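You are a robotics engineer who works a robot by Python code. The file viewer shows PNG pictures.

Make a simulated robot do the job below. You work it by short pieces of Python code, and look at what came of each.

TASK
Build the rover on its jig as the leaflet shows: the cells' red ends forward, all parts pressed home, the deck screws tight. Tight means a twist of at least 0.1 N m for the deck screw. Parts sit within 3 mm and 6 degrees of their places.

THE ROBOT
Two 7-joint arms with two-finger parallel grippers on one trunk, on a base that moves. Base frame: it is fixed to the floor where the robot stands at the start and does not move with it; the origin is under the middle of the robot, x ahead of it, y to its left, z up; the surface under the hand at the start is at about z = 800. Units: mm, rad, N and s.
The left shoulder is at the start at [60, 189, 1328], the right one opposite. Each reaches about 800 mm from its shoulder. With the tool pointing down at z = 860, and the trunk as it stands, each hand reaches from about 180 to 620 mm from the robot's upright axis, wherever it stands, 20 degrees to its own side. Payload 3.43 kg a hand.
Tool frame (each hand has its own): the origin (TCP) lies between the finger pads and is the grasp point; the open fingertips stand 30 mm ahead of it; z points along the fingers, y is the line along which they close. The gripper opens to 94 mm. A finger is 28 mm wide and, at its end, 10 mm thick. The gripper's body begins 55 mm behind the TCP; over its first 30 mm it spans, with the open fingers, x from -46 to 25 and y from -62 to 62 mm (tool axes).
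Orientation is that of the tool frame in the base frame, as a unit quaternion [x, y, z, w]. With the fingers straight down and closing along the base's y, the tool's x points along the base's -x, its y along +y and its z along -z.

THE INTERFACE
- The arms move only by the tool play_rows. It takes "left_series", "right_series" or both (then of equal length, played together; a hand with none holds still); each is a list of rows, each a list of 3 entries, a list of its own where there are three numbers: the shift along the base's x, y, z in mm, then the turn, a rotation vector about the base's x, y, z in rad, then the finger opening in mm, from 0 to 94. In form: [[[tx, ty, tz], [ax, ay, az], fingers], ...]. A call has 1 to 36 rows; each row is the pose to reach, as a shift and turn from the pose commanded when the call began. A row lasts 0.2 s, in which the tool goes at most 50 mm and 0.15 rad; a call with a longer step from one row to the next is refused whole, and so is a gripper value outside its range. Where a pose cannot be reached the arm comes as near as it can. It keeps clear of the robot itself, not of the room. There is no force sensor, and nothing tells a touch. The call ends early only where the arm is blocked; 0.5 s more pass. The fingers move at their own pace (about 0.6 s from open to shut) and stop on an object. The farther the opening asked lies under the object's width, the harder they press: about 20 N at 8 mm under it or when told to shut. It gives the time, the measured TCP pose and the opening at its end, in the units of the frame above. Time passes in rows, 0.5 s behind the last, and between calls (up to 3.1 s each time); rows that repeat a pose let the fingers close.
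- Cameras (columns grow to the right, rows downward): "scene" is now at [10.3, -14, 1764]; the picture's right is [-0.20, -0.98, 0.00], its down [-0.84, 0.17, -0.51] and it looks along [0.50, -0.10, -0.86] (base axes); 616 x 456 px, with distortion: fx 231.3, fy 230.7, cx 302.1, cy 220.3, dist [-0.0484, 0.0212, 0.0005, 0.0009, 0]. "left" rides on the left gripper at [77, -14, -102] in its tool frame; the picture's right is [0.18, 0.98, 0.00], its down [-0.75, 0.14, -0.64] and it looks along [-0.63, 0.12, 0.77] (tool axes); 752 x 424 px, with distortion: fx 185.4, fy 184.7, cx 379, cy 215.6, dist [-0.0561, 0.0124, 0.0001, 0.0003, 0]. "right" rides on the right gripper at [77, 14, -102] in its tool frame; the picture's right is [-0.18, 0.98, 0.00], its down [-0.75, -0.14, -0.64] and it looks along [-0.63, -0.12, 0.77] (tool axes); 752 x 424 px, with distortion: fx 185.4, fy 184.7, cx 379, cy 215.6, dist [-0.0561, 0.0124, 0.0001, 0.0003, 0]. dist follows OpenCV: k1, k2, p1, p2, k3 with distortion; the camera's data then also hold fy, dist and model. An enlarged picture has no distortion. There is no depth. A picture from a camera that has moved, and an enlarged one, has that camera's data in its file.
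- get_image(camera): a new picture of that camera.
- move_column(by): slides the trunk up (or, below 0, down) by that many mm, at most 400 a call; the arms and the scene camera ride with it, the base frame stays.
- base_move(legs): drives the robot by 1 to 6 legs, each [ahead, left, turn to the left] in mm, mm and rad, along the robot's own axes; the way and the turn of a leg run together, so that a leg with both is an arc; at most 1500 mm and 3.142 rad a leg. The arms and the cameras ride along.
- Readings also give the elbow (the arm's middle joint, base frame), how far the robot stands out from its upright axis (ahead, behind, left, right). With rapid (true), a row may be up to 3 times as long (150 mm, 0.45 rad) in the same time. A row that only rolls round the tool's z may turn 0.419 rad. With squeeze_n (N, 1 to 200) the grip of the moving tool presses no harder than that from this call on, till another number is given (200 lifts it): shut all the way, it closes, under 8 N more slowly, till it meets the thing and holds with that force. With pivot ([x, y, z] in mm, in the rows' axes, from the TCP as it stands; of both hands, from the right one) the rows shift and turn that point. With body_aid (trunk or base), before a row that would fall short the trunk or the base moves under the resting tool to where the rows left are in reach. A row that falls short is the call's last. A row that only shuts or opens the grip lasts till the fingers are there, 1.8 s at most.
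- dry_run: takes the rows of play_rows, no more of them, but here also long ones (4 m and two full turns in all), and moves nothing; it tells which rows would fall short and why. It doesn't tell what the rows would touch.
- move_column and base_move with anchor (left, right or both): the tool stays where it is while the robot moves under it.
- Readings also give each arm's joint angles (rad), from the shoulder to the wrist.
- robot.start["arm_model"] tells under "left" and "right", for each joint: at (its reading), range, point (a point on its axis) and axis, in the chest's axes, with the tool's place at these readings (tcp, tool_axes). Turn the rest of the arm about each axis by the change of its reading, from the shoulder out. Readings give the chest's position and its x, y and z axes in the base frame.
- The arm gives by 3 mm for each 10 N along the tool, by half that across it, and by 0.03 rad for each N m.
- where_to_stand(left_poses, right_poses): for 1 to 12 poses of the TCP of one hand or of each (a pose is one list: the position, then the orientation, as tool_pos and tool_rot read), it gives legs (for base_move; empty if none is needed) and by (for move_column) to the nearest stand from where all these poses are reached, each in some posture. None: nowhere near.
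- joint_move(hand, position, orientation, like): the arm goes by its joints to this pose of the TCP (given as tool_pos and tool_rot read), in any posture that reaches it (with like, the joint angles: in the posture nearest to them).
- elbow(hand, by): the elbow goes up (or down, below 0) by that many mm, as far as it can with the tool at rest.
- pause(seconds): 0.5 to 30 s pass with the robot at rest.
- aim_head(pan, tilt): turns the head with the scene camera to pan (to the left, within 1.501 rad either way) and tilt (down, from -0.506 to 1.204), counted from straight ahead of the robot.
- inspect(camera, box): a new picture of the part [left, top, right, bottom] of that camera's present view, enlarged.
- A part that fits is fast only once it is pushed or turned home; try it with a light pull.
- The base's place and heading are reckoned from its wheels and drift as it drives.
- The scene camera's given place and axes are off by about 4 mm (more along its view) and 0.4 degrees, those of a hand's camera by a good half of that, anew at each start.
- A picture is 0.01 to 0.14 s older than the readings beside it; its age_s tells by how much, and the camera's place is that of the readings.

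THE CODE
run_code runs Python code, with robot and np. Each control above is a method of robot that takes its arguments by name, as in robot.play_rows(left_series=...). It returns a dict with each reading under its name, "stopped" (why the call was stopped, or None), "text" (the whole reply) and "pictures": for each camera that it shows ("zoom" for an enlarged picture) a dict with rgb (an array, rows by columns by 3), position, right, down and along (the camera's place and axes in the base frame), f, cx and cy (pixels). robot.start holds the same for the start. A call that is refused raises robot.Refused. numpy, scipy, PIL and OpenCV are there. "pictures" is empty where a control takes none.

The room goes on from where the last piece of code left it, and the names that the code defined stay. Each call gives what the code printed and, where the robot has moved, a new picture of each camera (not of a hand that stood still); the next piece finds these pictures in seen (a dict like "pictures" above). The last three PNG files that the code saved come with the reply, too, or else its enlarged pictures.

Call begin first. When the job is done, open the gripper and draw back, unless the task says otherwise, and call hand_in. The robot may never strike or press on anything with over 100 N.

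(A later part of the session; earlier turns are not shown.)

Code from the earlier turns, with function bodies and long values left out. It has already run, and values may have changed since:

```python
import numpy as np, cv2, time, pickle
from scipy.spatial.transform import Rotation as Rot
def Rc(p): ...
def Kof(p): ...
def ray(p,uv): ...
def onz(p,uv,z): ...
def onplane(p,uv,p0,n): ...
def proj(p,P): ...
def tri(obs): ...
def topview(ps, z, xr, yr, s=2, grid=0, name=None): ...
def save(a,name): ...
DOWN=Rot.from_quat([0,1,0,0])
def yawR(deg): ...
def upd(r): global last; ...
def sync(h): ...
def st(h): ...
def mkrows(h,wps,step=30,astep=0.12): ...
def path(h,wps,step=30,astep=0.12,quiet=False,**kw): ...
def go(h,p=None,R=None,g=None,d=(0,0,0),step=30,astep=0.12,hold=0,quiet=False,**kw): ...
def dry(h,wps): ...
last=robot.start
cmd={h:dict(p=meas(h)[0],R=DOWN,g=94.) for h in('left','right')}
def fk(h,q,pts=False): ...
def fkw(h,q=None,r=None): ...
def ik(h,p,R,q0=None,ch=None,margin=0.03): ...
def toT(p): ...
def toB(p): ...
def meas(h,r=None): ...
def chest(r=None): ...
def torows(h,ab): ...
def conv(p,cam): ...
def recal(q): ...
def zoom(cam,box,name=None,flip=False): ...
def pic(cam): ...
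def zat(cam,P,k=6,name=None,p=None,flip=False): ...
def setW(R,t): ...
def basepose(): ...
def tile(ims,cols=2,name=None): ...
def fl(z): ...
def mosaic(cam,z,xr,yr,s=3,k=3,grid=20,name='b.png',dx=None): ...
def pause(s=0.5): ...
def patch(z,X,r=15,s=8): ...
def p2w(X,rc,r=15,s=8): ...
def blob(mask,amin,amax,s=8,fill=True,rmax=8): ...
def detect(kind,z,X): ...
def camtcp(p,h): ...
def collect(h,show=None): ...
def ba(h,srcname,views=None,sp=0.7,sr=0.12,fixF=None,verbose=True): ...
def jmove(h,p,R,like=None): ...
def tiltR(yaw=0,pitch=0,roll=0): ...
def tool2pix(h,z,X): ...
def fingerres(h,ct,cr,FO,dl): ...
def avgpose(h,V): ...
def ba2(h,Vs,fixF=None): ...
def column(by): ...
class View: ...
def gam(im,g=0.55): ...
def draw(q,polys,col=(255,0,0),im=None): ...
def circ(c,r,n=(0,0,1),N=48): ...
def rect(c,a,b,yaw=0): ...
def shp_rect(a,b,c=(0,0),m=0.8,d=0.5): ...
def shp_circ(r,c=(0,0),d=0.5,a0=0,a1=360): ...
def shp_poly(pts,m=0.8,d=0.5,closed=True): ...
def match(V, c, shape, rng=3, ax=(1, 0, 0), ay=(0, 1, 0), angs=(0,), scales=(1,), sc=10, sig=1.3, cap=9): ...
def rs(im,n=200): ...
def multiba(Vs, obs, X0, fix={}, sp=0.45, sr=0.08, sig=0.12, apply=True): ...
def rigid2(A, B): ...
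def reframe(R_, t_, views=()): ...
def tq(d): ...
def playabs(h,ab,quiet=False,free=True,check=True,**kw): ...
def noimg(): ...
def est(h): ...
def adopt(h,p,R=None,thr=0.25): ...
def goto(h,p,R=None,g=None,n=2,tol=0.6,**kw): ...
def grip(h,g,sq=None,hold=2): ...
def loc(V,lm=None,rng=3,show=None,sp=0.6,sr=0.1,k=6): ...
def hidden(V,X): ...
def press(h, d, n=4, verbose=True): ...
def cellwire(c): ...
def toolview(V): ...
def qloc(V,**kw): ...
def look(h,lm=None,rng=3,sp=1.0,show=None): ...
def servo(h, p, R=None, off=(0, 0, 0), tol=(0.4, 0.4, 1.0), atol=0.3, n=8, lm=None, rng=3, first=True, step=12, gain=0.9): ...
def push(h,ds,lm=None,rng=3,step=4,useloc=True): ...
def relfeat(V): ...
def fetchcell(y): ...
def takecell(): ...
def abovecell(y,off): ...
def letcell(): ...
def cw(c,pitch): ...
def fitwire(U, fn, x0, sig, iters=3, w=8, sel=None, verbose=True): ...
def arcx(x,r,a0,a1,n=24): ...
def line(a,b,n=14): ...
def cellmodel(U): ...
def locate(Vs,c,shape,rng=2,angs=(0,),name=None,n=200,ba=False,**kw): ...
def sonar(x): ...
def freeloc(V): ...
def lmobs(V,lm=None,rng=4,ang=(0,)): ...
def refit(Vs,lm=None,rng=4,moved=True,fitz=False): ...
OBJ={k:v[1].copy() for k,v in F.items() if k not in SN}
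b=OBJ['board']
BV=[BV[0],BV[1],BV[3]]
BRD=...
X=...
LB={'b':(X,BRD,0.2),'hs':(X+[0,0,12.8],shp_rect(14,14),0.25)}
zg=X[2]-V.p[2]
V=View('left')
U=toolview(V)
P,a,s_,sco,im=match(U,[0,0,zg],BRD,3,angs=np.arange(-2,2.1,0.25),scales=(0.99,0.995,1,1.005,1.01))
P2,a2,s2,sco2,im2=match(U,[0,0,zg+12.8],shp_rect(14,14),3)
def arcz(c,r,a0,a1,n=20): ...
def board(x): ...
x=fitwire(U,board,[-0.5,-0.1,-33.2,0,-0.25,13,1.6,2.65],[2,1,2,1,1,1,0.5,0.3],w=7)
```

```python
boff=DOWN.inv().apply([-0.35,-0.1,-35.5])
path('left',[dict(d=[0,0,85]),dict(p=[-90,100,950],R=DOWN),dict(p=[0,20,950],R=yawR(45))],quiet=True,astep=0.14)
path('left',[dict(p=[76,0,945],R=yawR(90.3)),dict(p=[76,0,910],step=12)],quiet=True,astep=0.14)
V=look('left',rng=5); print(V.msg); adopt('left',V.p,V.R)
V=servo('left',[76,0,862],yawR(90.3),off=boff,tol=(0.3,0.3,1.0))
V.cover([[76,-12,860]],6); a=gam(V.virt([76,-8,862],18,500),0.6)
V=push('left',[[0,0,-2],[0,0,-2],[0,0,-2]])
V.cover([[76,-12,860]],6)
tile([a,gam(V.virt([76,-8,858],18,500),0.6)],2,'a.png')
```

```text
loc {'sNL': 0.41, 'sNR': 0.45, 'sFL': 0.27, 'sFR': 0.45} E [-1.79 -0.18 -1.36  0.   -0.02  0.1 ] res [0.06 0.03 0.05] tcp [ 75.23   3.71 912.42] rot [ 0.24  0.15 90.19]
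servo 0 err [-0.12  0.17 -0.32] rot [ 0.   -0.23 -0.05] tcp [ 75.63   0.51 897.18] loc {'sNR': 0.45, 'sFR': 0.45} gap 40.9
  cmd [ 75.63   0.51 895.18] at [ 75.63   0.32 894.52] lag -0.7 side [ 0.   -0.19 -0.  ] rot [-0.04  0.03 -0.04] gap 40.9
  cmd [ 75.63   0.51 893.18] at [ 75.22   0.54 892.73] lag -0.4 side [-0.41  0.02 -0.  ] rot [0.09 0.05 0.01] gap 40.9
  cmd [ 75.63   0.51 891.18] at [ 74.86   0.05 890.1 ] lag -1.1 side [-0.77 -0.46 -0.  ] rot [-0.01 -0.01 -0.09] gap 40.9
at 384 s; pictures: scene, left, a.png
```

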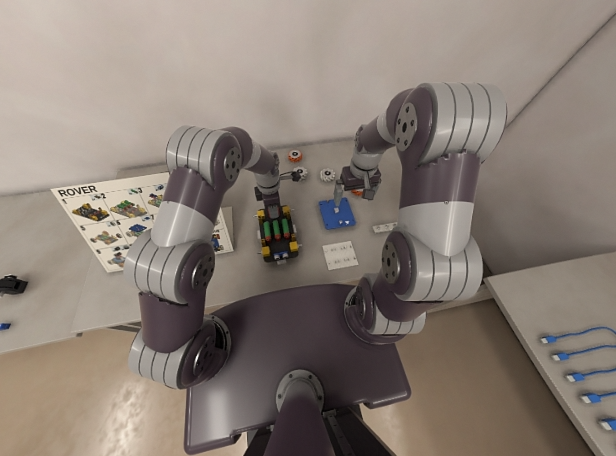

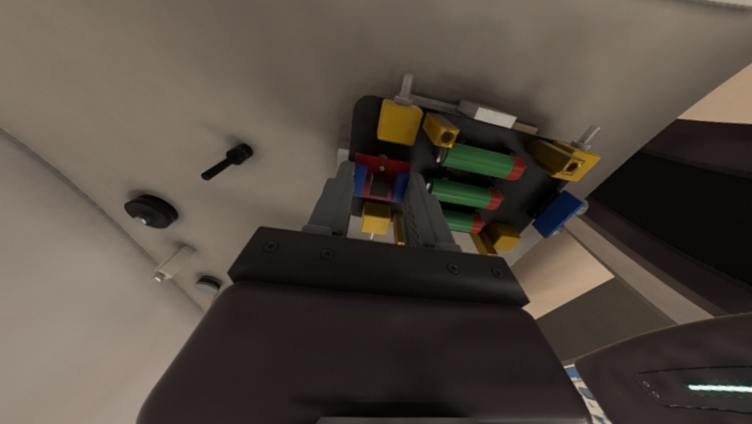

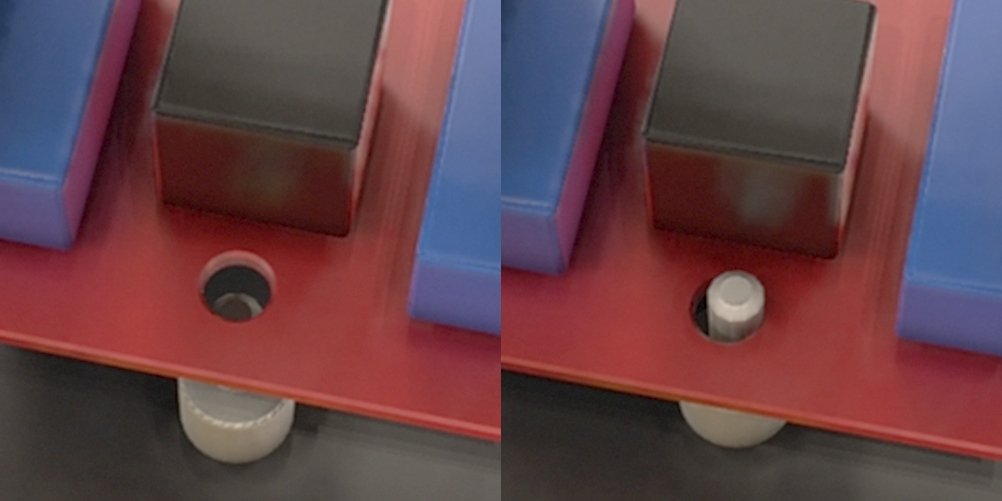

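```python
V=push('left',[[0.6,0,-2.5],[0,0,-2.5],[0,0,-2.5],[0,0,-2.5],[0,0,-2]])
V.cover([[76,-12,855],[60,-20,850],[92,-20,850]],6); print(V.msg)
save(gam(V.virt([76,-8,852],30,600),0.6),'a.png')
```

```text
cmd [ 76.23   0.51 888.68] at [ 75.04  -0.12 887.49] lag -0.9 side [-1.39 -0.63 -0.33] rot [ 0.21 -0.03 -0.08] gap 40.9
  cmd [ 76.23   0.51 886.18] at [ 75.12  -0.26 884.44] lag -1.7 side [-1.11 -0.77 -0.  ] rot [ 0.2  -0.03 -0.04] gap 40.9
  cmd [ 76.23   0.51 883.68] at [ 75.73  -0.24 883.92] lag 0.2 side [-0.5  -0.75 -0.  ] rot [0.09 0.02 0.  ] gap 40.9
  cmd [ 76.23   0.51 881.18] at [ 75.96  -0.27 883.9 ] lag 2.7 side [-0.27 -0.79 -0.  ] rot [ 0.04 -0.01  0.01] gap 40.9
  cmd [ 76.23   0.51 879.18] at [ 75.92  -0.28 883.88] lag 4.7 side [-0.3  -0.79 -0.  ] rot [ 0.03 -0.07  0.03] gap 40.9
loc {'sNR': 0.44, 'sFR': 0.47} E [-1.01  1.15  0.09 -0.   -0.04  0.21] res [0.15 0.19] tcp [ 75.92  -0.28 883.88] rot [-0.22 -0.26 90.29]
at 389 s; pictures: scene, left, a.png
```

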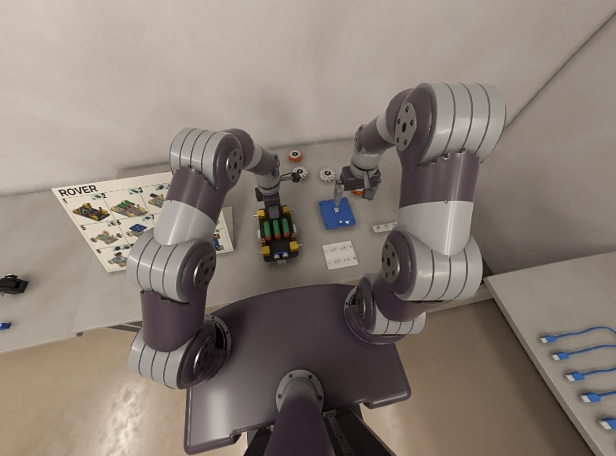

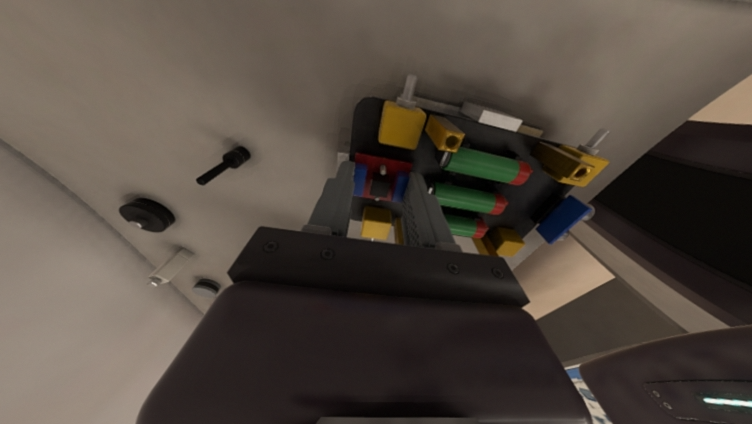

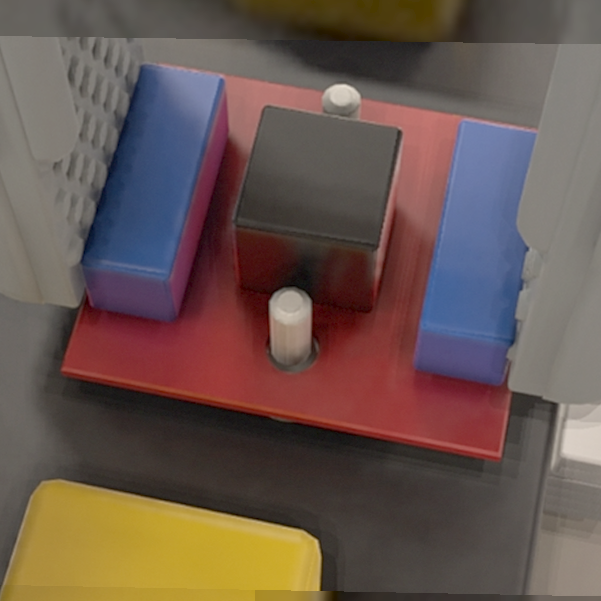

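```python
def pinrel(V):
    V.cover([[76,-12,858]],6); P=match(V,[76,-12,858.8],shp_circ(1.9),4)[0]; v=V.R.inv().apply(P-V.o); return v[:2]/v[2]*125
for d in (-2,4,3,2,1.5,1.5):
    go('left',d=[0,0,d],quiet=True,check=False,free=False); V=View('left'); print(round(cmd['left']['p'][2],1),'reading',V.p,'pin in hand picture',pinrel(V))
go('left',d=[0,0,-10],quiet=True,check=False,free=False,step=2); V=View('left'); print(round(cmd['left']['p'][2],1),'reading',V.p,'pin in hand picture',pinrel(V))
noimg()
```

```text
877.2 reading [ 77.05  -1.49 883.75] pin in hand picture [-61.41  14.68]
881.2 reading [ 77.02  -2.01 884.75] pin in hand picture [-61.41  14.89]
884.2 reading [ 77.02  -2.08 884.83] pin in hand picture [-61.39  14.82]
886.2 reading [ 75.51  -1.63 886.13] pin in hand picture [-60.48  13.83]
887.7 reading [ 76.48  -1.95 887.13] pin in hand picture [-60.01  13.75]
889.2 reading [ 76.05  -1.02 888.41] pin in hand picture [-59.07  13.76]
879.2 reading [ 77.25  -1.76 884.75] pin in hand picture [-61.4   14.82]
at 396 s; pictures: scene, n.png
```

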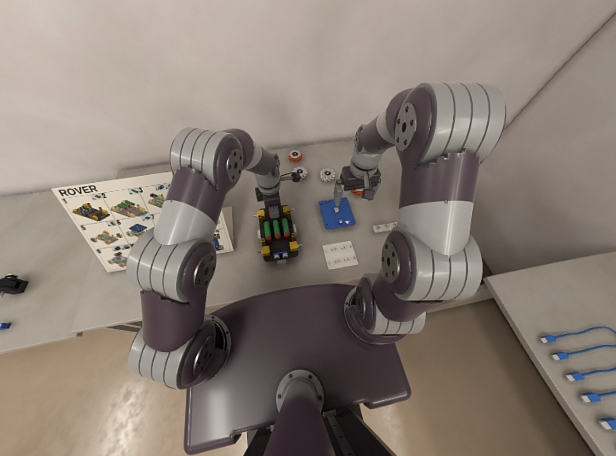

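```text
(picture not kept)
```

```python
go('left',d=[0,0,4],quiet=True,check=False,free=False,step=2)
grip('left',50)
go('left',d=[0,0,45],step=8,free=False,quiet=True)
BV2=[]
for p_,yaw in [([76,0,930],80),([60,15,930],0),([76,15,930],-70)]:
    go('left',p=p_,R=yawR(yaw),g=94,astep=0.14,quiet=True); V=look('left',rng=4); V.area(852,(52,100),(-22,22),6); BV2.append(V); print(V.msg)
locate(BV2,[76,0,863.3],shp_rect(14,14),angs=np.arange(-2,2.1,0.5))
locate(BV2,[76,0,850.3],shp_rect(44,38),angs=np.arange(-2,2.1,0.5))
tile([gam(V.virt([76,0,852],32,500),0.7) for V in BV2],3,'a.png')
```

```text
left gap 49.9
loc {'sNL': 0.45, 'sNR': 0.47, 'sFL': 0.45, 'sFR': 0.4} E [-1.36  1.94 -0.14 -0.   -0.12  0.45] res [0.11 0.12 0.11 0.15] tcp [ 75.78  -0.29 929.03] rot [-0.   -0.3  80.76]
loc {'sNL': 0.44, 'sFL': 0.43, 'sFR': 0.43} E [-0.69  2.2   0.16 -0.05 -0.01  0.56] res [0.04 0.21 0.13] tcp [ 60.29  13.61 929.34] rot [ 0.07 -0.18  0.29]
loc {'sNL': 0.48, 'sNR': 0.44, 'sFL': 0.48, 'sFR': 0.49} E [-1.27  1.29  0.24 -0.02  0.04  0.52] res [0.04 0.09 0.13 0.06] tcp [ 75.45  14.06 930.22] rot [  0.19   0.05 -69.33]
X [ 76.48  -0.59 864.06] res [0.19 0.16 0.24] ang [1.5, 0.0, 0.0] scale [1.0, 1.0, 1.0] score [0.38, 0.39, 0.35]
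X [ 76.31  -0.53 850.15] res [0.   0.05 0.05] ang [0.5, 0.5, 0.5] scale [1.0, 1.0, 1.0] score [0.47, 0.46, 0.4]
at 406 s; pictures: scene, left, a.png
```

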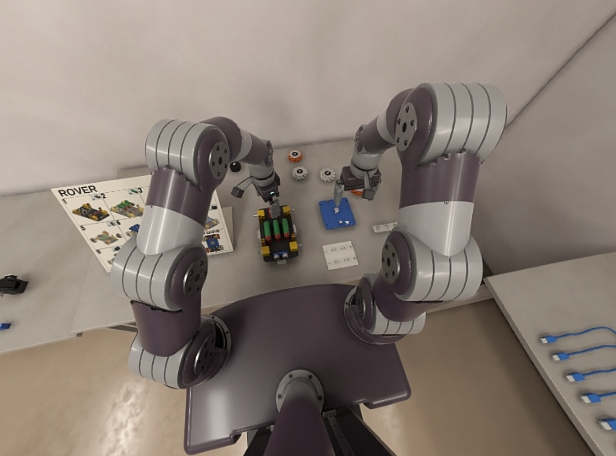

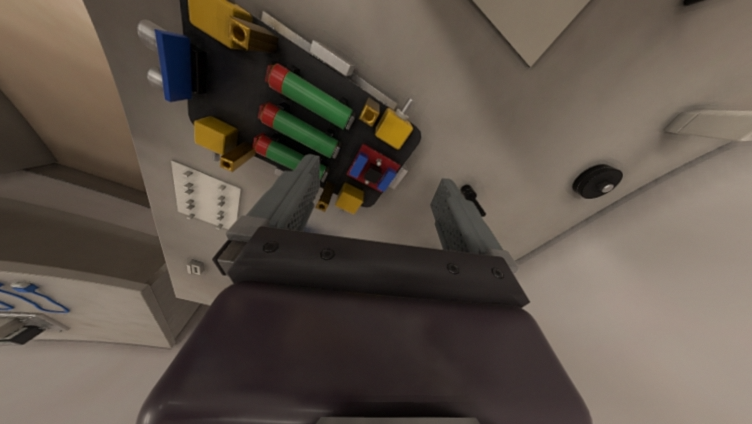

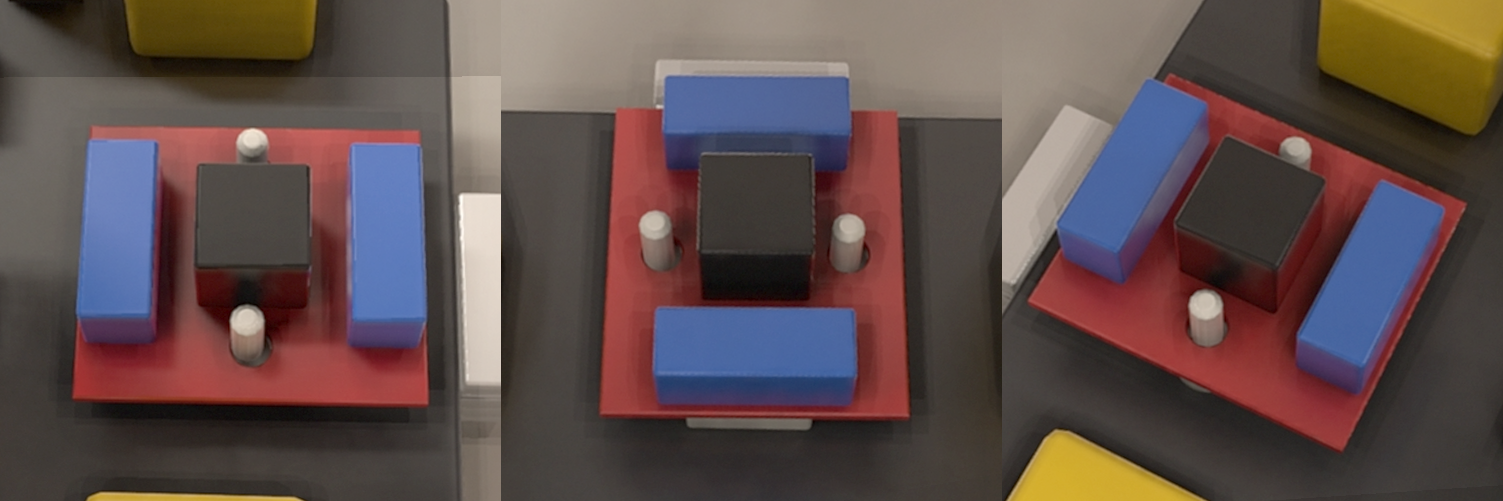

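```python
refit(BV2)
path('left',[dict(d=[0,0,30]),dict(p=[-30,60,970],R=DOWN),dict(p=[-100,290,970])],quiet=True,astep=0.14)
AV=[]
go('right',p=[60,-150,960],R=yawR(60),astep=0.14,quiet=True)
for p_,yaw in [([72,-115,915],90),([72,-80,925],0),([72,-30,925],-90)]:
    go('right',p=p_,R=yawR(yaw),g=94,astep=0.14,quiet=True); V=look('right',rng=4); V.cover([[72,-68,853],[-72,-68,853],[72,68,853]],6); AV.append(V); print(V.msg)
tile([gam(V.virt([72,-66,853],16,480),0.7) for V in AV]+[gam(V.plane([72,-66,853],[0,-1,0],[1,0,0],16,16,15,2),0.7) for V in AV],3,'a.png')
```

```text
refit yaw -0.58 t [ 1.04 -1.22 -0.  ] res [0.1  0.05 0.08 0.11 0.07 0.17 0.11 0.07 0.08 0.04 0.03] [['sNL', 'sNR', 'sFL', 'sFR'], ['sNL', 'sFL', 'sFR'], ['sNL', 'sNR', 'sFL', 'sFR']]
loc {'sFR': 0.53} E [ 1.74 -0.19 -0.32 -0.   -0.01 -0.01] res [0.02] tcp [  72.25 -112.28  913.7 ] rot [ 0.08  0.12 90.07]
loc {'sFL': 0.48, 'sFR': 0.46} E [ 1.57 -0.82  0.02  0.02 -0.01 -0.11] res [0.08 0.07] tcp [ 72.88 -80.1  923.75] rot [ 0.03 -0.2   0.12]
loc {'sNL': 0.41, 'sNR': 0.45, 'sFL': 0.45, 'sFR': 0.43} E [ 0.96 -0.96 -0.09 -0.03 -0.08  0.02] res [0.06 0.05 0.09 0.1 ] tcp [ 73.79 -28.52 923.92] rot [ -0.15  -0.41 -89.75]
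at 421 s; pictures: scene, right, left, a.png
```

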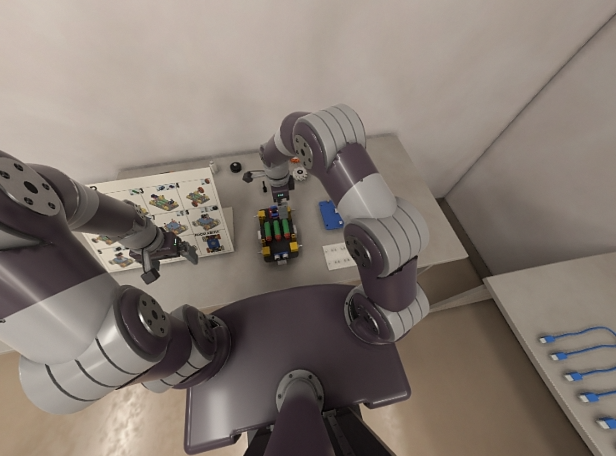

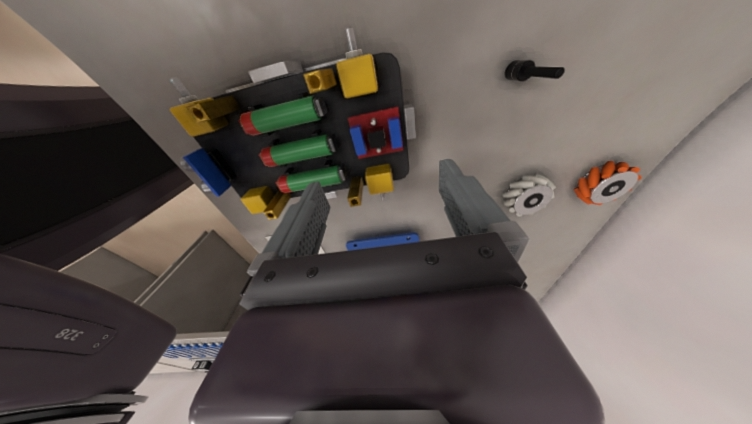

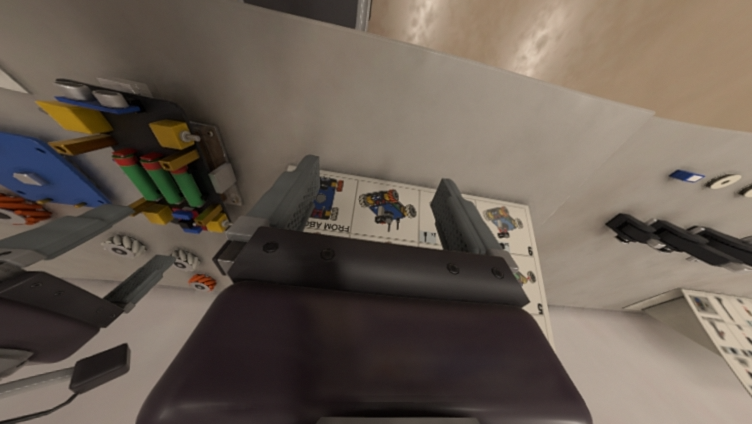

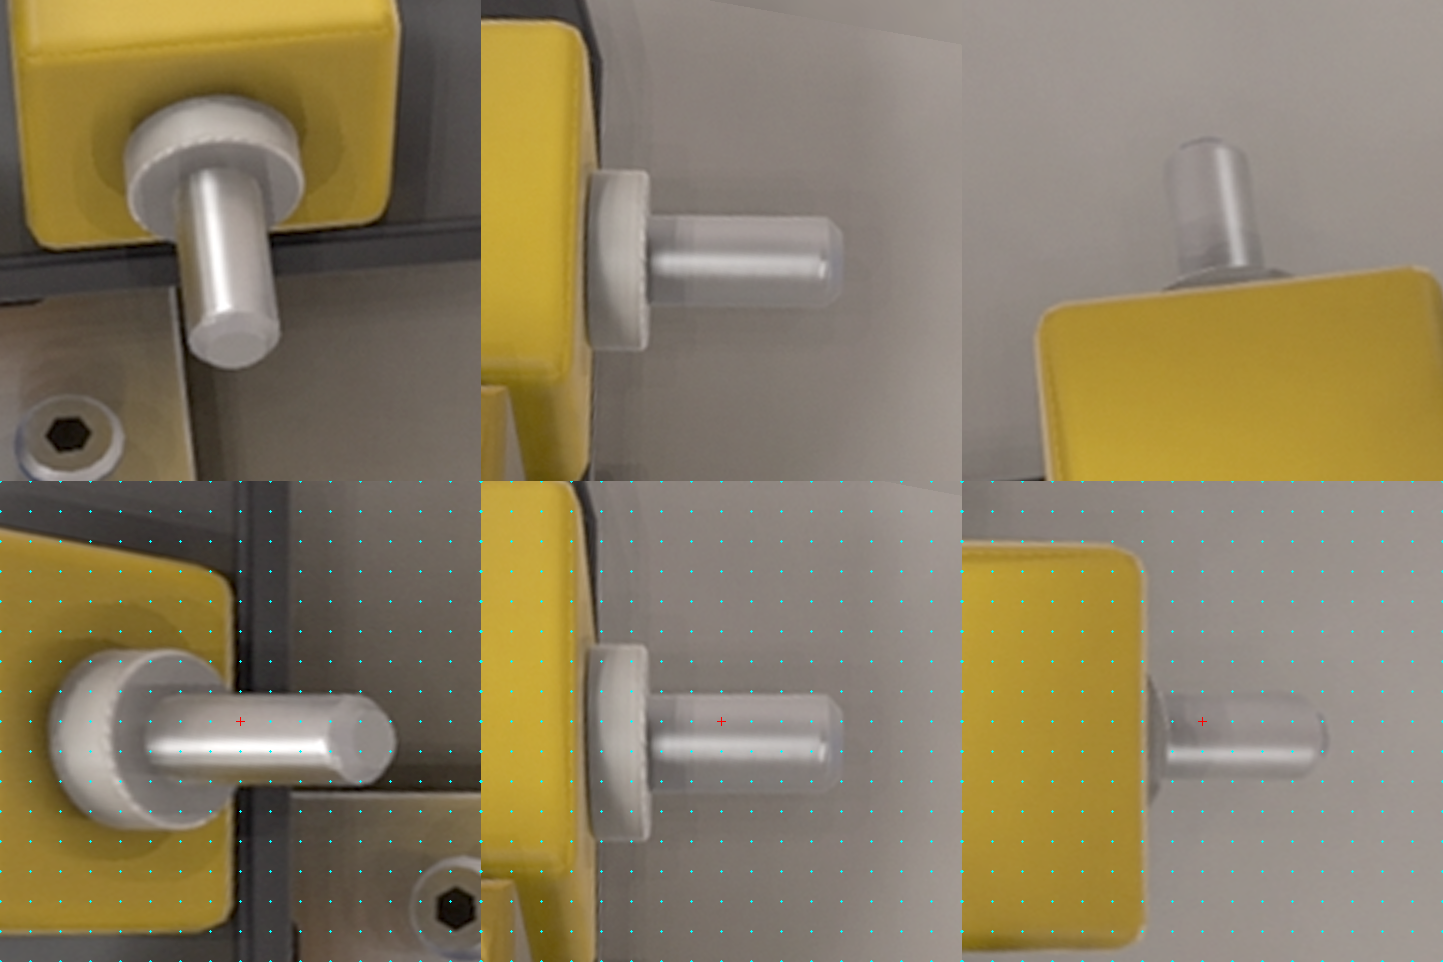

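```python
def axle(x):
    c=np.array([x[0],0,x[1]]); L=[]
    for V in [cur]:
        o=V.o-c; ph=np.arctan2(o[0],o[2]); al=np.arccos(3/np.hypot(o[0],o[2]))
        for sg in (1,-1):
            dx,dz=3*np.sin(ph+sg*al),3*np.cos(ph+sg*al); L.append(line(c+[dx,-65,dz],c+[dx,-72,dz]))
    return L
ob=[]
for V in AV[:2]:
    cur=V; x=fitwire(V,axle,[71,852],[2,0.01],w=6); ob.append((V.o,x))
(o1,a1),(o2,a2)=ob
s1=(a1[0]-o1[0])/(a1[1]-o1[2]); s2=(a2[0]-o2[0])/(a2[1]-o2[2]); dz=(a2[0]-a1[0])/(s1-s2); print('axle x,z',a1[0]+s1*dz,852+dz)
w=OBJ['w1']; print(w)
path('right',[dict(d=[0,0,40]),dict(p=[100,-300,965],R=DOWN)],quiet=True,astep=0.14)
WV=[]
for p_,yaw in [(w+[-40,-14,60],0),(w+[0,0,70],70),(w+[0,0,70],-90)]:
    go('right',p=p_,R=yawR(yaw),astep=0.14,quiet=True); V=View('right'); V.area(815,(w[0]-35,w[0]+35),(w[1]-35,w[1]+35),6); WV.append(V); print(V.p,last['right_joint angles'])
X,ms=locate(WV,w,shp_circ(12),rng=5,scales=(0.98,1,1.02))
locate(WV,X,shp_circ(24),rng=3,scales=(0.96,0.98,1,1.02,1.04))
tile([gam(V.virt(X-[0,0,12],42,500),0.7) for V in WV],3,'a.png')
```

```text
fit [ 70.85 852.  ] n 24 med px 0.1
fit [ 70.91 852.  ] n 24 med px 0.26
axle x,z 70.8429110780683 852.1521907932934
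[ 147.84 -347.13  826.12]
[ 108.83 -359.97  884.44] [0.382, 0.73, 0.405, 1.267, 0.0, 0.74, -0.386]
[ 147.64 -345.99  896.44] [0.326, 0.834, 0.321, 1.121, 0.0, 0.864, -1.552]
[ 148.3  -346.08  896.05] [0.325, 0.833, 0.328, 1.117, -0.003, 0.864, 1.243]
X [ 147.39 -347.52  827.  ] res [0.66 0.65 0.42] ang [0.0, 0.0, 0.0] scale [1.02, 1.02, 1.02] score [0.33, 0.33, 0.29]
X [ 148.08 -347.97  825.08] res [0.48 0.78 0.38] ang [0.0, 0.0, 0.0] scale [1.02, 1.02, 1.04] score [0.51, 0.61, 0.49]
at 434 s; pictures: scene, right, a.png
```

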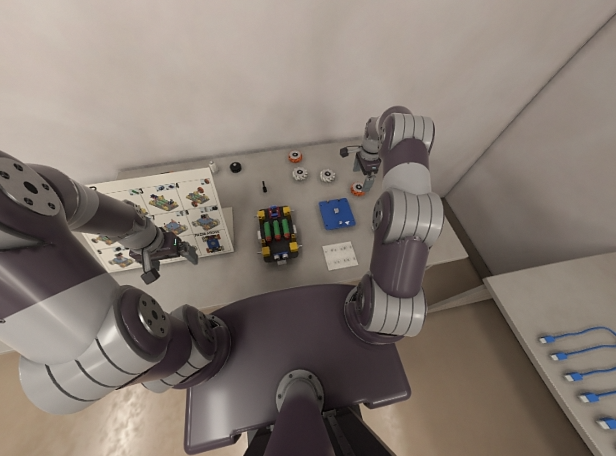

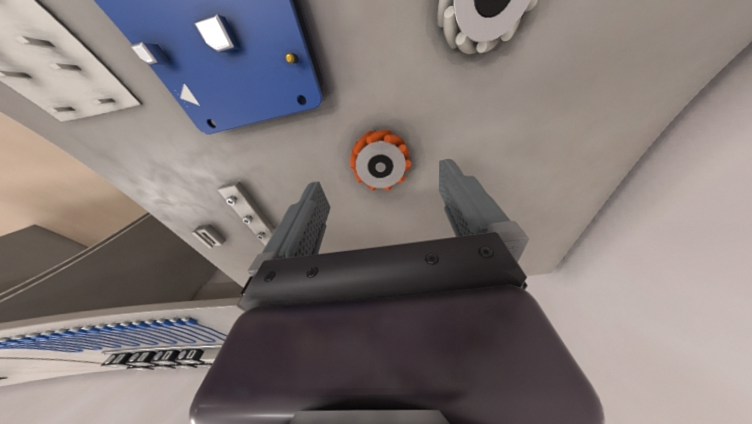

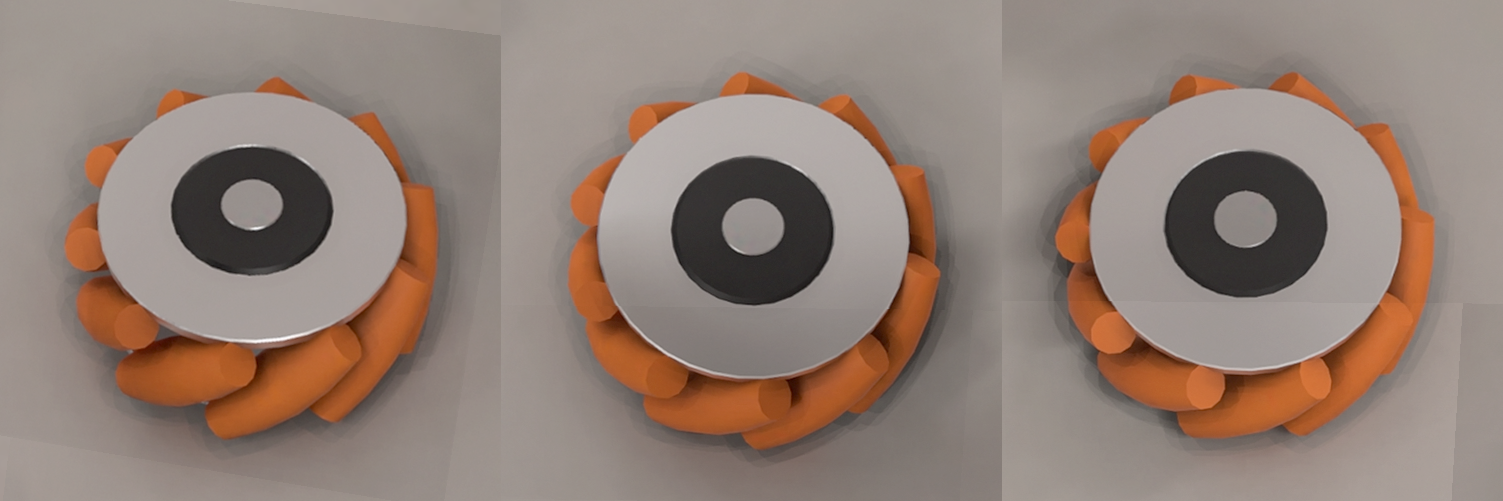

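```python
OBJ['w1']=np.array([147.7,-347.7,826.5])
go('right',p=[100,-320,930],R=DOWN,astep=0.14,quiet=True)
column(100)
Rg=Rot.from_euler('x',45,degrees=True)*yawR(0); Rt=Rot.from_euler('x',-45,degrees=True)*yawR(-90)
for C in ([0,-60,1000],[-20,0,1020],[20,-20,1020],[-40,-40,1020]):
    C=np.array(C,float)
    pg=C-Rg.apply([0,0,20.5]); pt=C-Rt.apply([3,0,14])
    print(C,ik('right',pg,Rg,q0=[-0.2,0.5,0.4,1.7,1,0.6,-1]),ik('left',pt,Rt,q0=[-0.2,0.5,0.4,1.7,1,0.6,-2.3]),ik('left',pt,Rt,q0=[-0.2,0.5,0.4,1.7,-1,0.6,0]))
print(last['left_joint angles'],last['right_joint angles'])
```

```text
None [-389.98    6.99 1206.2 ] [ -97.92  287.47 1068.8 ] [ 101.27 -318.99 1028.  ]
[   0.  -60. 1000.] (array([ 0.11,  0.46,  0.53,  1.85,  1.18,  0.86, -1.17]), np.float64(0.0001513504360697866), np.float64(1.8031354447272995e-06)) (array([-0.3 ,  0.43,  0.63,  1.73,  1.5 ,  0.74, -2.63]), np.float64(0.00037097416138474985), np.float64(4.201998485095813e-06)) (array([-0.3 ,  0.58,  0.36,  1.91, -1.58, -0.74,  0.43]), np.float64(0.00043649631194826933), np.float64(5.748455287511049e-06))
[ -20.    0. 1020.] (array([-0.07,  0.34,  0.57,  1.93,  1.34,  0.81, -1.14]), np.float64(0.00023151629854388444), np.float64(2.5043441308158127e-06)) (array([-0.14,  0.31,  0.63,  1.88,  1.39,  0.79, -2.69]), np.float64(0.00035410708653384583), np.float64(3.882691757367128e-06)) (array([-0.14,  0.47,  0.35,  2.06, -1.69, -0.78,  0.36]), np.float64(0.0005257226417085715), np.float64(5.45650443289513e-06))
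[  20.  -20. 1020.] (array([-0.01,  0.45,  0.48,  1.82,  1.21,  0.86, -1.04]), np.float64(9.25653215274519e-05), np.float64(1.2772921964769603e-06)) (array([-0.18,  0.43,  0.54,  1.76,  1.33,  0.8 , -2.56]), np.float64(0.00022709400108896033), np.float64(2.7550609381064844e-06)) (array([-0.18,  0.57,  0.3 ,  1.91, -1.76, -0.79,  0.52]), np.float64(0.0006007981457625947), np.float64(6.845226220645668e-06))
[ -40.  -40. 1020.] (array([ 0.06,  0.3 ,  0.59,  2.  ,  1.27,  0.83, -1.22]), np.float64(0.00025286946929723597), np.float64(2.6071748100828353e-06)) (array([-0.28,  0.25,  0.7 ,  1.88,  1.53,  0.75, -2.7 ]), np.float64(0.00047007319609967583), np.float64(4.979612825343309e-06)) (array([-0.28,  0.44,  0.39,  2.08, -1.53, -0.75,  0.33]), np.float64(0.0003970416630969818), np.float64(4.610654763386608e-06))
[0.384, 0.024, 0.356, 2.295, -0.002, 0.464, -0.38] [0.304, 0.567, 0.405, 1.388, 0.0, 0.78, -0.305]
at 439 s; pictures: scene, right, left
```

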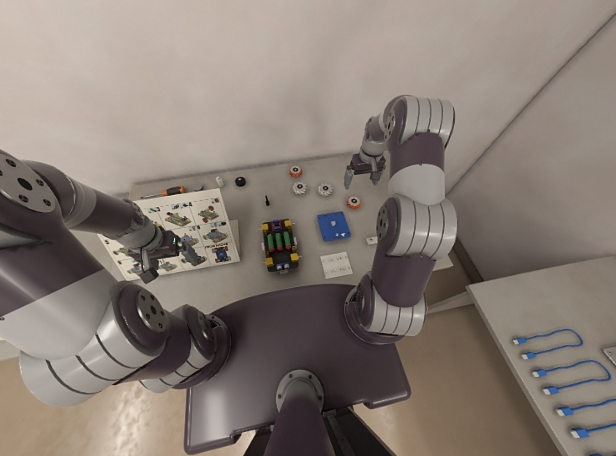

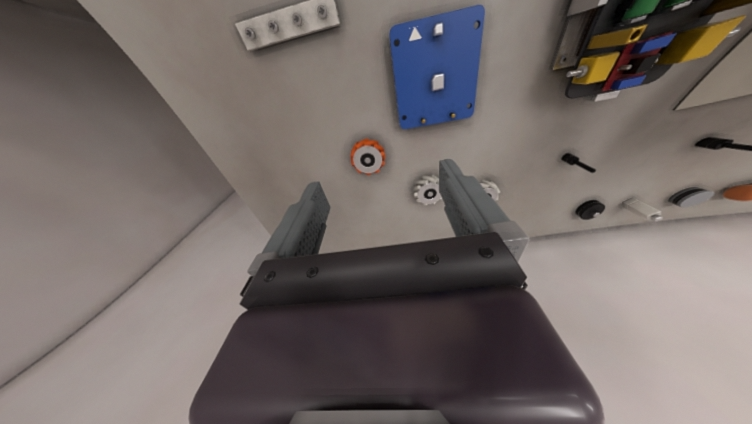

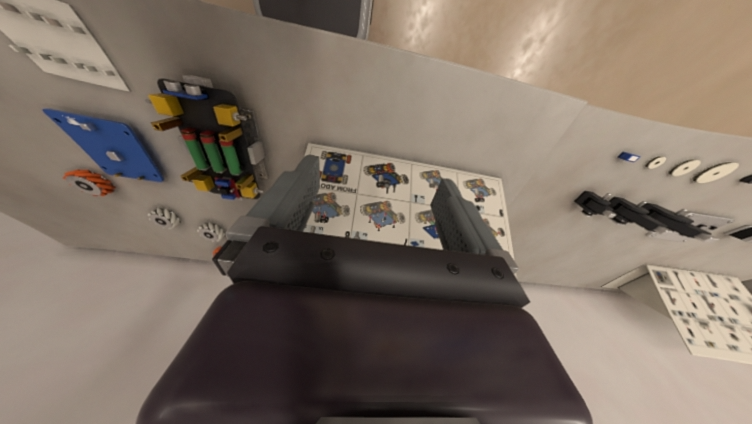

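```python
def wheelLM(w):
    return {'disc':(np.array([w[0],w[1],825.0]),shp_circ(24.65,d=1.0),0.3)}
def pickwheel(w,yaw=0):
    R=yawR(yaw); lm=wheelLM(w)
    go('right',p=[w[0],w[1],900],R=R,g=88,quiet=True)
    V=look('right',lm=lm,rng=8,sp=3); print(V.msg); adopt('right',V.p)
    V=servo('right',[w[0],w[1],868],R,lm=lm,tol=(0.8,0.8,2),atol=0.4,rng=5)
    go('right',d=[0,0,834.5-V.p[2]],step=10,free=False)
    g=grip('right',0); assert 55<g<66
    go('right',d=[0,0,25],step=8)
    V=View('right'); V.cover([V.p+[x,y,-10] for x in (-20,20) for y in (-20,20)],6); U=toolview(V)
    def wm(x):
        R=Rot.from_euler('xy',x[3:5],degrees=True)
        return [R.apply(P)+x[:3] for P in (arcz([0,0,0],24.65,-100,100,40),arcz([0,0,2],12.3,-80,80),arcz([0,0,0],12.5,120,240),arcz([0,0,-2],24.65,140,220))]
    x=fitwire(U,wm,[0,0,-9.5,0,0],[2,2,2,1.5,1.5],w=9)
    return x,draw(U.virt([0,0,-15],42,600,up=(1,0,0)),wm(x),(255,255,0))
x,im=pickwheel(OBJ['w1']); save(im,'a.png')
```

```text
loc {'disc': 0.41} E [-0.25  0.6  -0.16  0.    0.   -0.  ] res [0.] tcp [ 147.46 -344.73  900.77] rot [0.02 0.17 0.3 ]
servo 2 err [-0.12 -0.21  0.88] rot [0.06 0.1  0.3 ] tcp [ 147.58 -347.91  868.88] loc {'disc': 0.38} gap 87.9
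right meas [ 147.6  -346.51  834.1 ] err [ 0.02  1.4  -0.4 ] roterr(deg) [-0.14  0.26 -0.47] gap 87.9 stopped None t 445.3
right gap 60.3
right meas [ 147.82 -347.47  859.5 ] err [0.23 0.44 0.  ] roterr(deg) [-0.15  0.14 -0.47] gap 60.3 stopped None t 447.5
fit [-0.92  0.09 -8.49  0.05 -0.9 ] n 73 med px 0.32
at 448 s; pictures: scene, right, a.png
```

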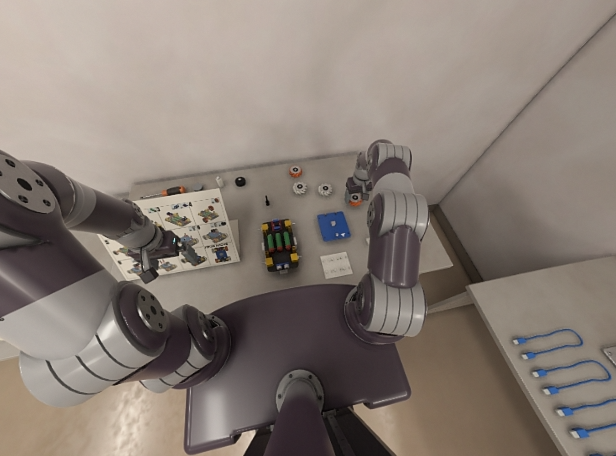

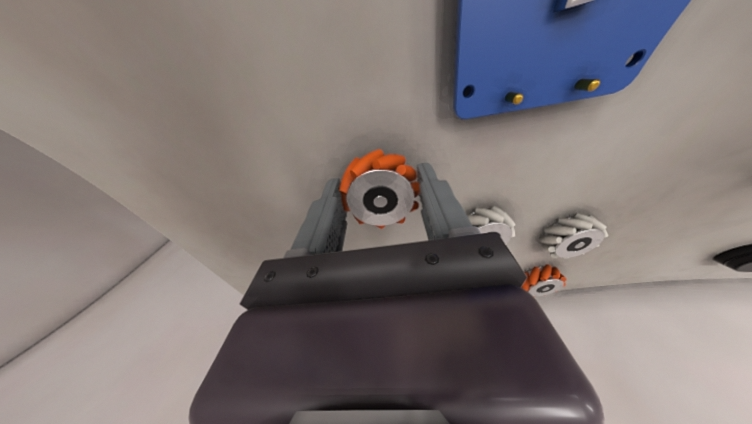

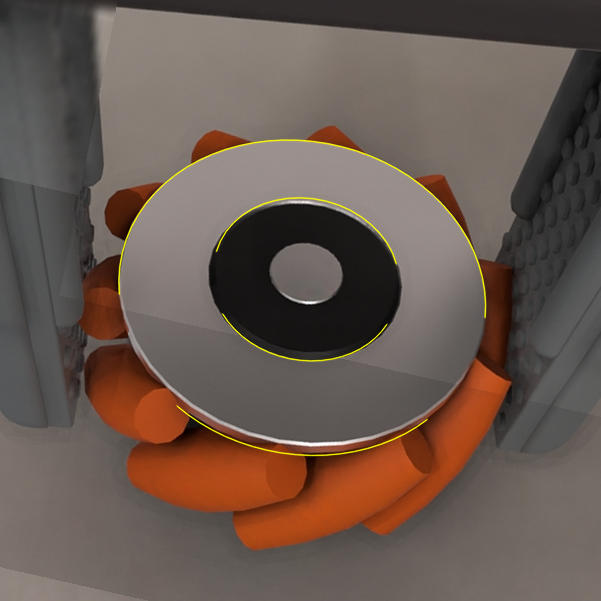

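```python
HC=np.array([-10,-40,1000.])
Rg=Rot.from_euler('x',43,degrees=True)*yawR(0); Rt=Rot.from_euler('x',-47,degrees=True)*yawR(-90)
def present(x):
    wc=DOWN.inv().apply(x[:3]+[0,0,-12.5])
    pg=HC-Rg.apply(wc)
    path('right',[dict(d=[0,0,110]),dict(p=pg+[0,-100,0],R=DOWN)],quiet=True)
    go('right',p=pg,R=Rg,astep=0.1); print(last['right_joint angles'])
    return wc
wc=present(x)
pt=HC-Rt.apply([3,0,14])
go('left',p=[-60,130,1080],R=yawR(-45),g=90,astep=0.14,quiet=True)
go('left',p=[-30,100,1080],R=yawR(-90),astep=0.14,quiet=True)
go('left',p=pt-Rt.apply([0,0,95]),R=Rt,astep=0.1); print(last['left_joint angles'])
V=View('left'); V.cover([HC+Rt.apply([12,a,b]) for a in (-20,20) for b in (-20,20)],6)
q=V.virt(HC,50,600,up=-Rt.apply([0,0,1])); av=Rg.apply([0,0,1])
save(draw(q,[circ(HC+av*12.5,24.65,av),circ(HC+av*12.5,3,av)],(255,255,0),gam(q,0.7)),'a.png')
dry('left',[dict(p=pt)])
```

```text
right meas [  -9.37  -53.42 1016.  ] err [-0.29  0.96  0.71] roterr(deg) [ 0.02 -0.01 -0.55] gap 60.3 stopped None t 453.1
[0.033, 0.18, 0.925, 1.653, 1.171, 0.834, -1.042]
left meas [ -12.3    36.28 1076.6 ] err [-2.3  -1.39  0.07] roterr(deg) [ 0.13  0.29 -0.25] gap 89.9 stopped None t 459.3
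[-0.028, 0.211, 0.593, 1.901, 1.215, 0.894, -2.564]
every row is in reach
at 460 s; pictures: scene, right, left, a.png
```

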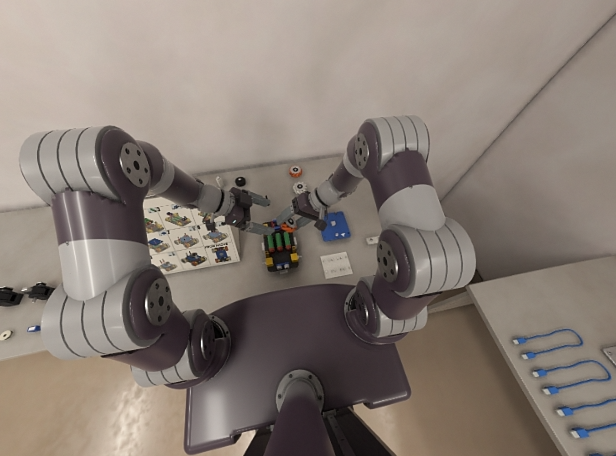

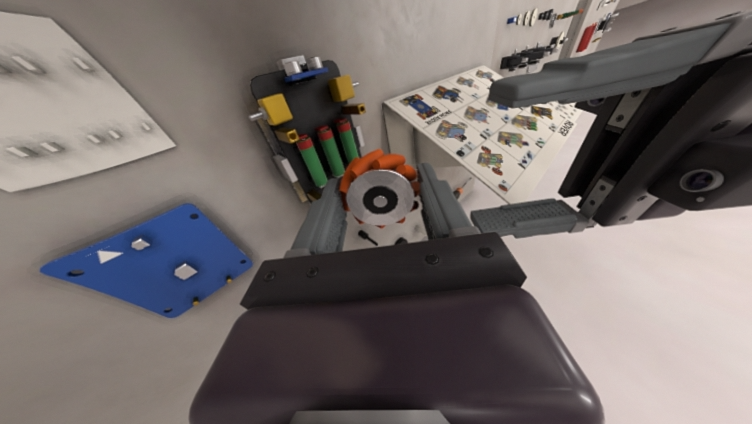

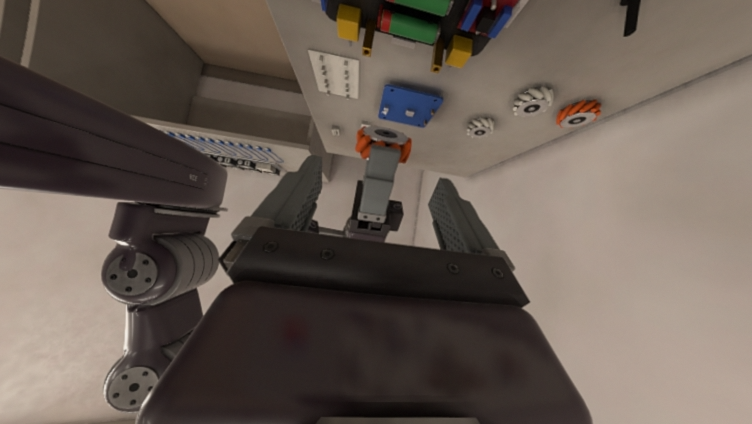

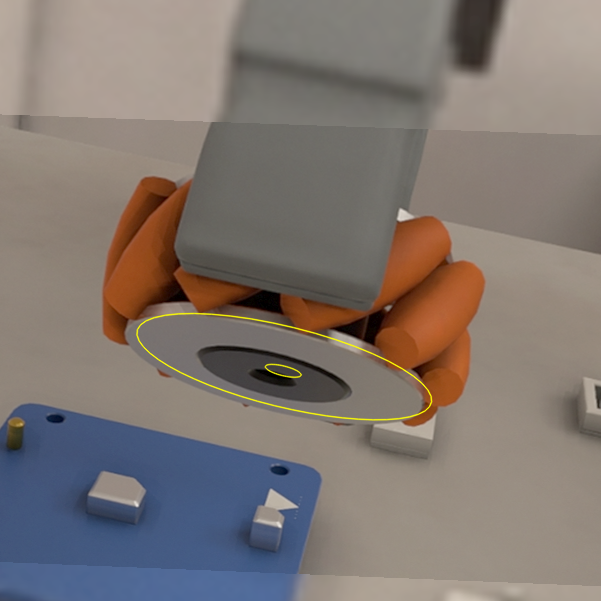

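```python
def arcw(x,r,a0,a1,n=24):
    t=np.radians(np.linspace(a0,a1,n)); return np.c_[np.full(n,x),r*np.sin(t),r*np.cos(t)]
def wface(x):
    R=Rot.from_euler('yz',x[3:5],degrees=True)
    return [R.apply(P)+x[:3] for P in (arcw(0,24.65,75,285,50),arcw(0,24.5,-60,60,24),arcw(0,12.3,0,360,40))]
def seewheel(z0,x0=None,sig=(3,3,3,2,2),w=12):
    V=View('left'); V.cover([V.p+V.R.apply([15,a,z0+b]) for a in (-18,18) for b in (-18,18)],6); U=toolview(V)
    if x0 is None:
        P,a,s_,sco,im=match(U,[-15.5,0,-z0],np.vstack([shp_circ(24.65,d=1),shp_circ(12.3,d=1)]),10,ax=(0,0,1),ay=(0,1,0),sc=6); x0=[P[0],P[1],P[2],0,0]; print('start',P,sco)
    x=fitwire(U,wface,x0,sig,w=w)
    q=U.virt(x[:3],38,600,up=(0,0,1))
    return x,draw(q,wface(x)+[Rot.from_euler('yz',x[3:5],degrees=True).apply(arcw(0,3.3,0,360))+x[:3]],(255,255,0),gam(q,0.6)),U
go('left',p=pt-Rt.apply([0,0,45])+[-1,0,0],step=15)
x,im,U=seewheel(59); save(im,'a.png')
```

```text
left meas [ -12.33   -0.86 1041.4 ] err [-1.33 -1.97 -1.03] roterr(deg) [ 0.05  0.23 -0.22] gap 89.9 stopped None t 461.8
start [-15.5    3.6  -62.35] 0.26146647334098816
fit [-16.91   3.23 -57.3    1.49  -0.29] n 106 med px 0.79
at 462 s; pictures: scene, left, a.png
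```

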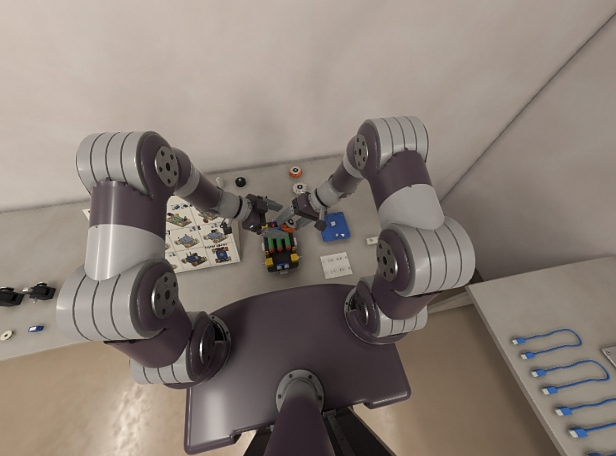

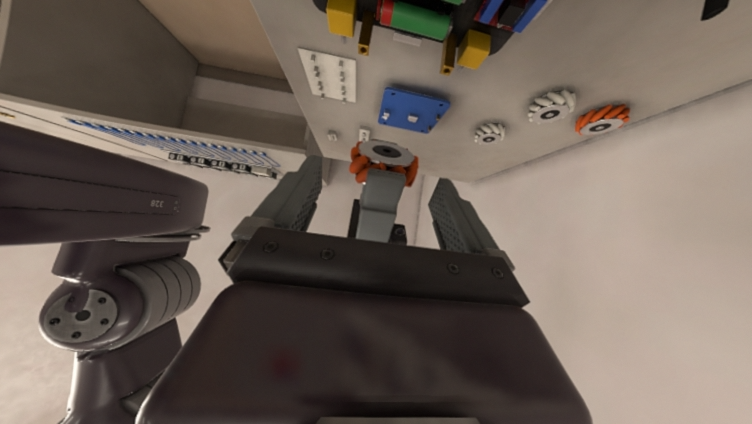

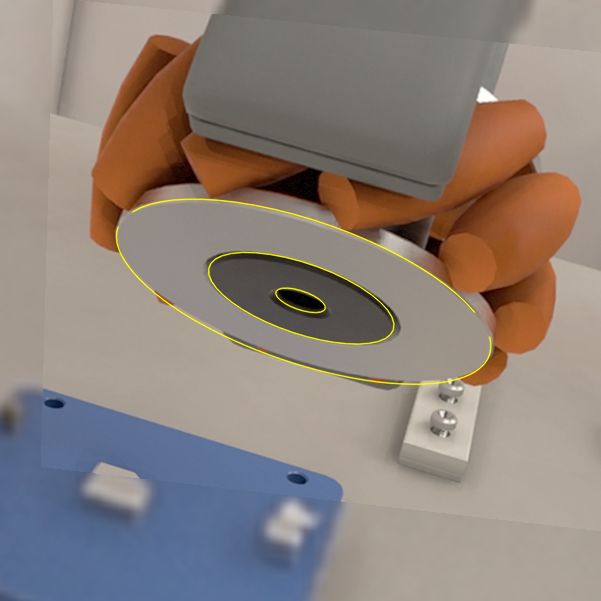

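```python
def wface(x):
    R=Rot.from_euler('yz',x[3:5],degrees=True)
    return [R.apply(P)+x[:3] for P in (arcw(0,24.65,75,285,50),arcw(0,24.5,-60,60,24),arcw(0,12.65,0,360,40))]
def toolshift(h,dview):
    return cmd[h]['R'].apply(DOWN.inv().apply(dview))
go('left',d=toolshift('left',[-1,3.3,-22]),step=10,quiet=True)
go('left',d=toolshift('left',[0,0,-22]),step=8)
x,im,U=seewheel(14,w=8)
tile([im,gam(zat('scene',HC,6),0.8)],2,'a.png')
```

```text
left meas [ -10.14  -32.13 1012.9 ] err [-2.44 -1.74  1.21] roterr(deg) [ 0.05  0.23 -0.22] gap 89.9 stopped None t 464.3
start [-15.5    1.91 -16.29] 0.2572841942310333
fit [-17.41   0.81 -13.34   0.5   -0.17] n 105 med px 0.44
at 465 s; pictures: scene, left, a.png
```

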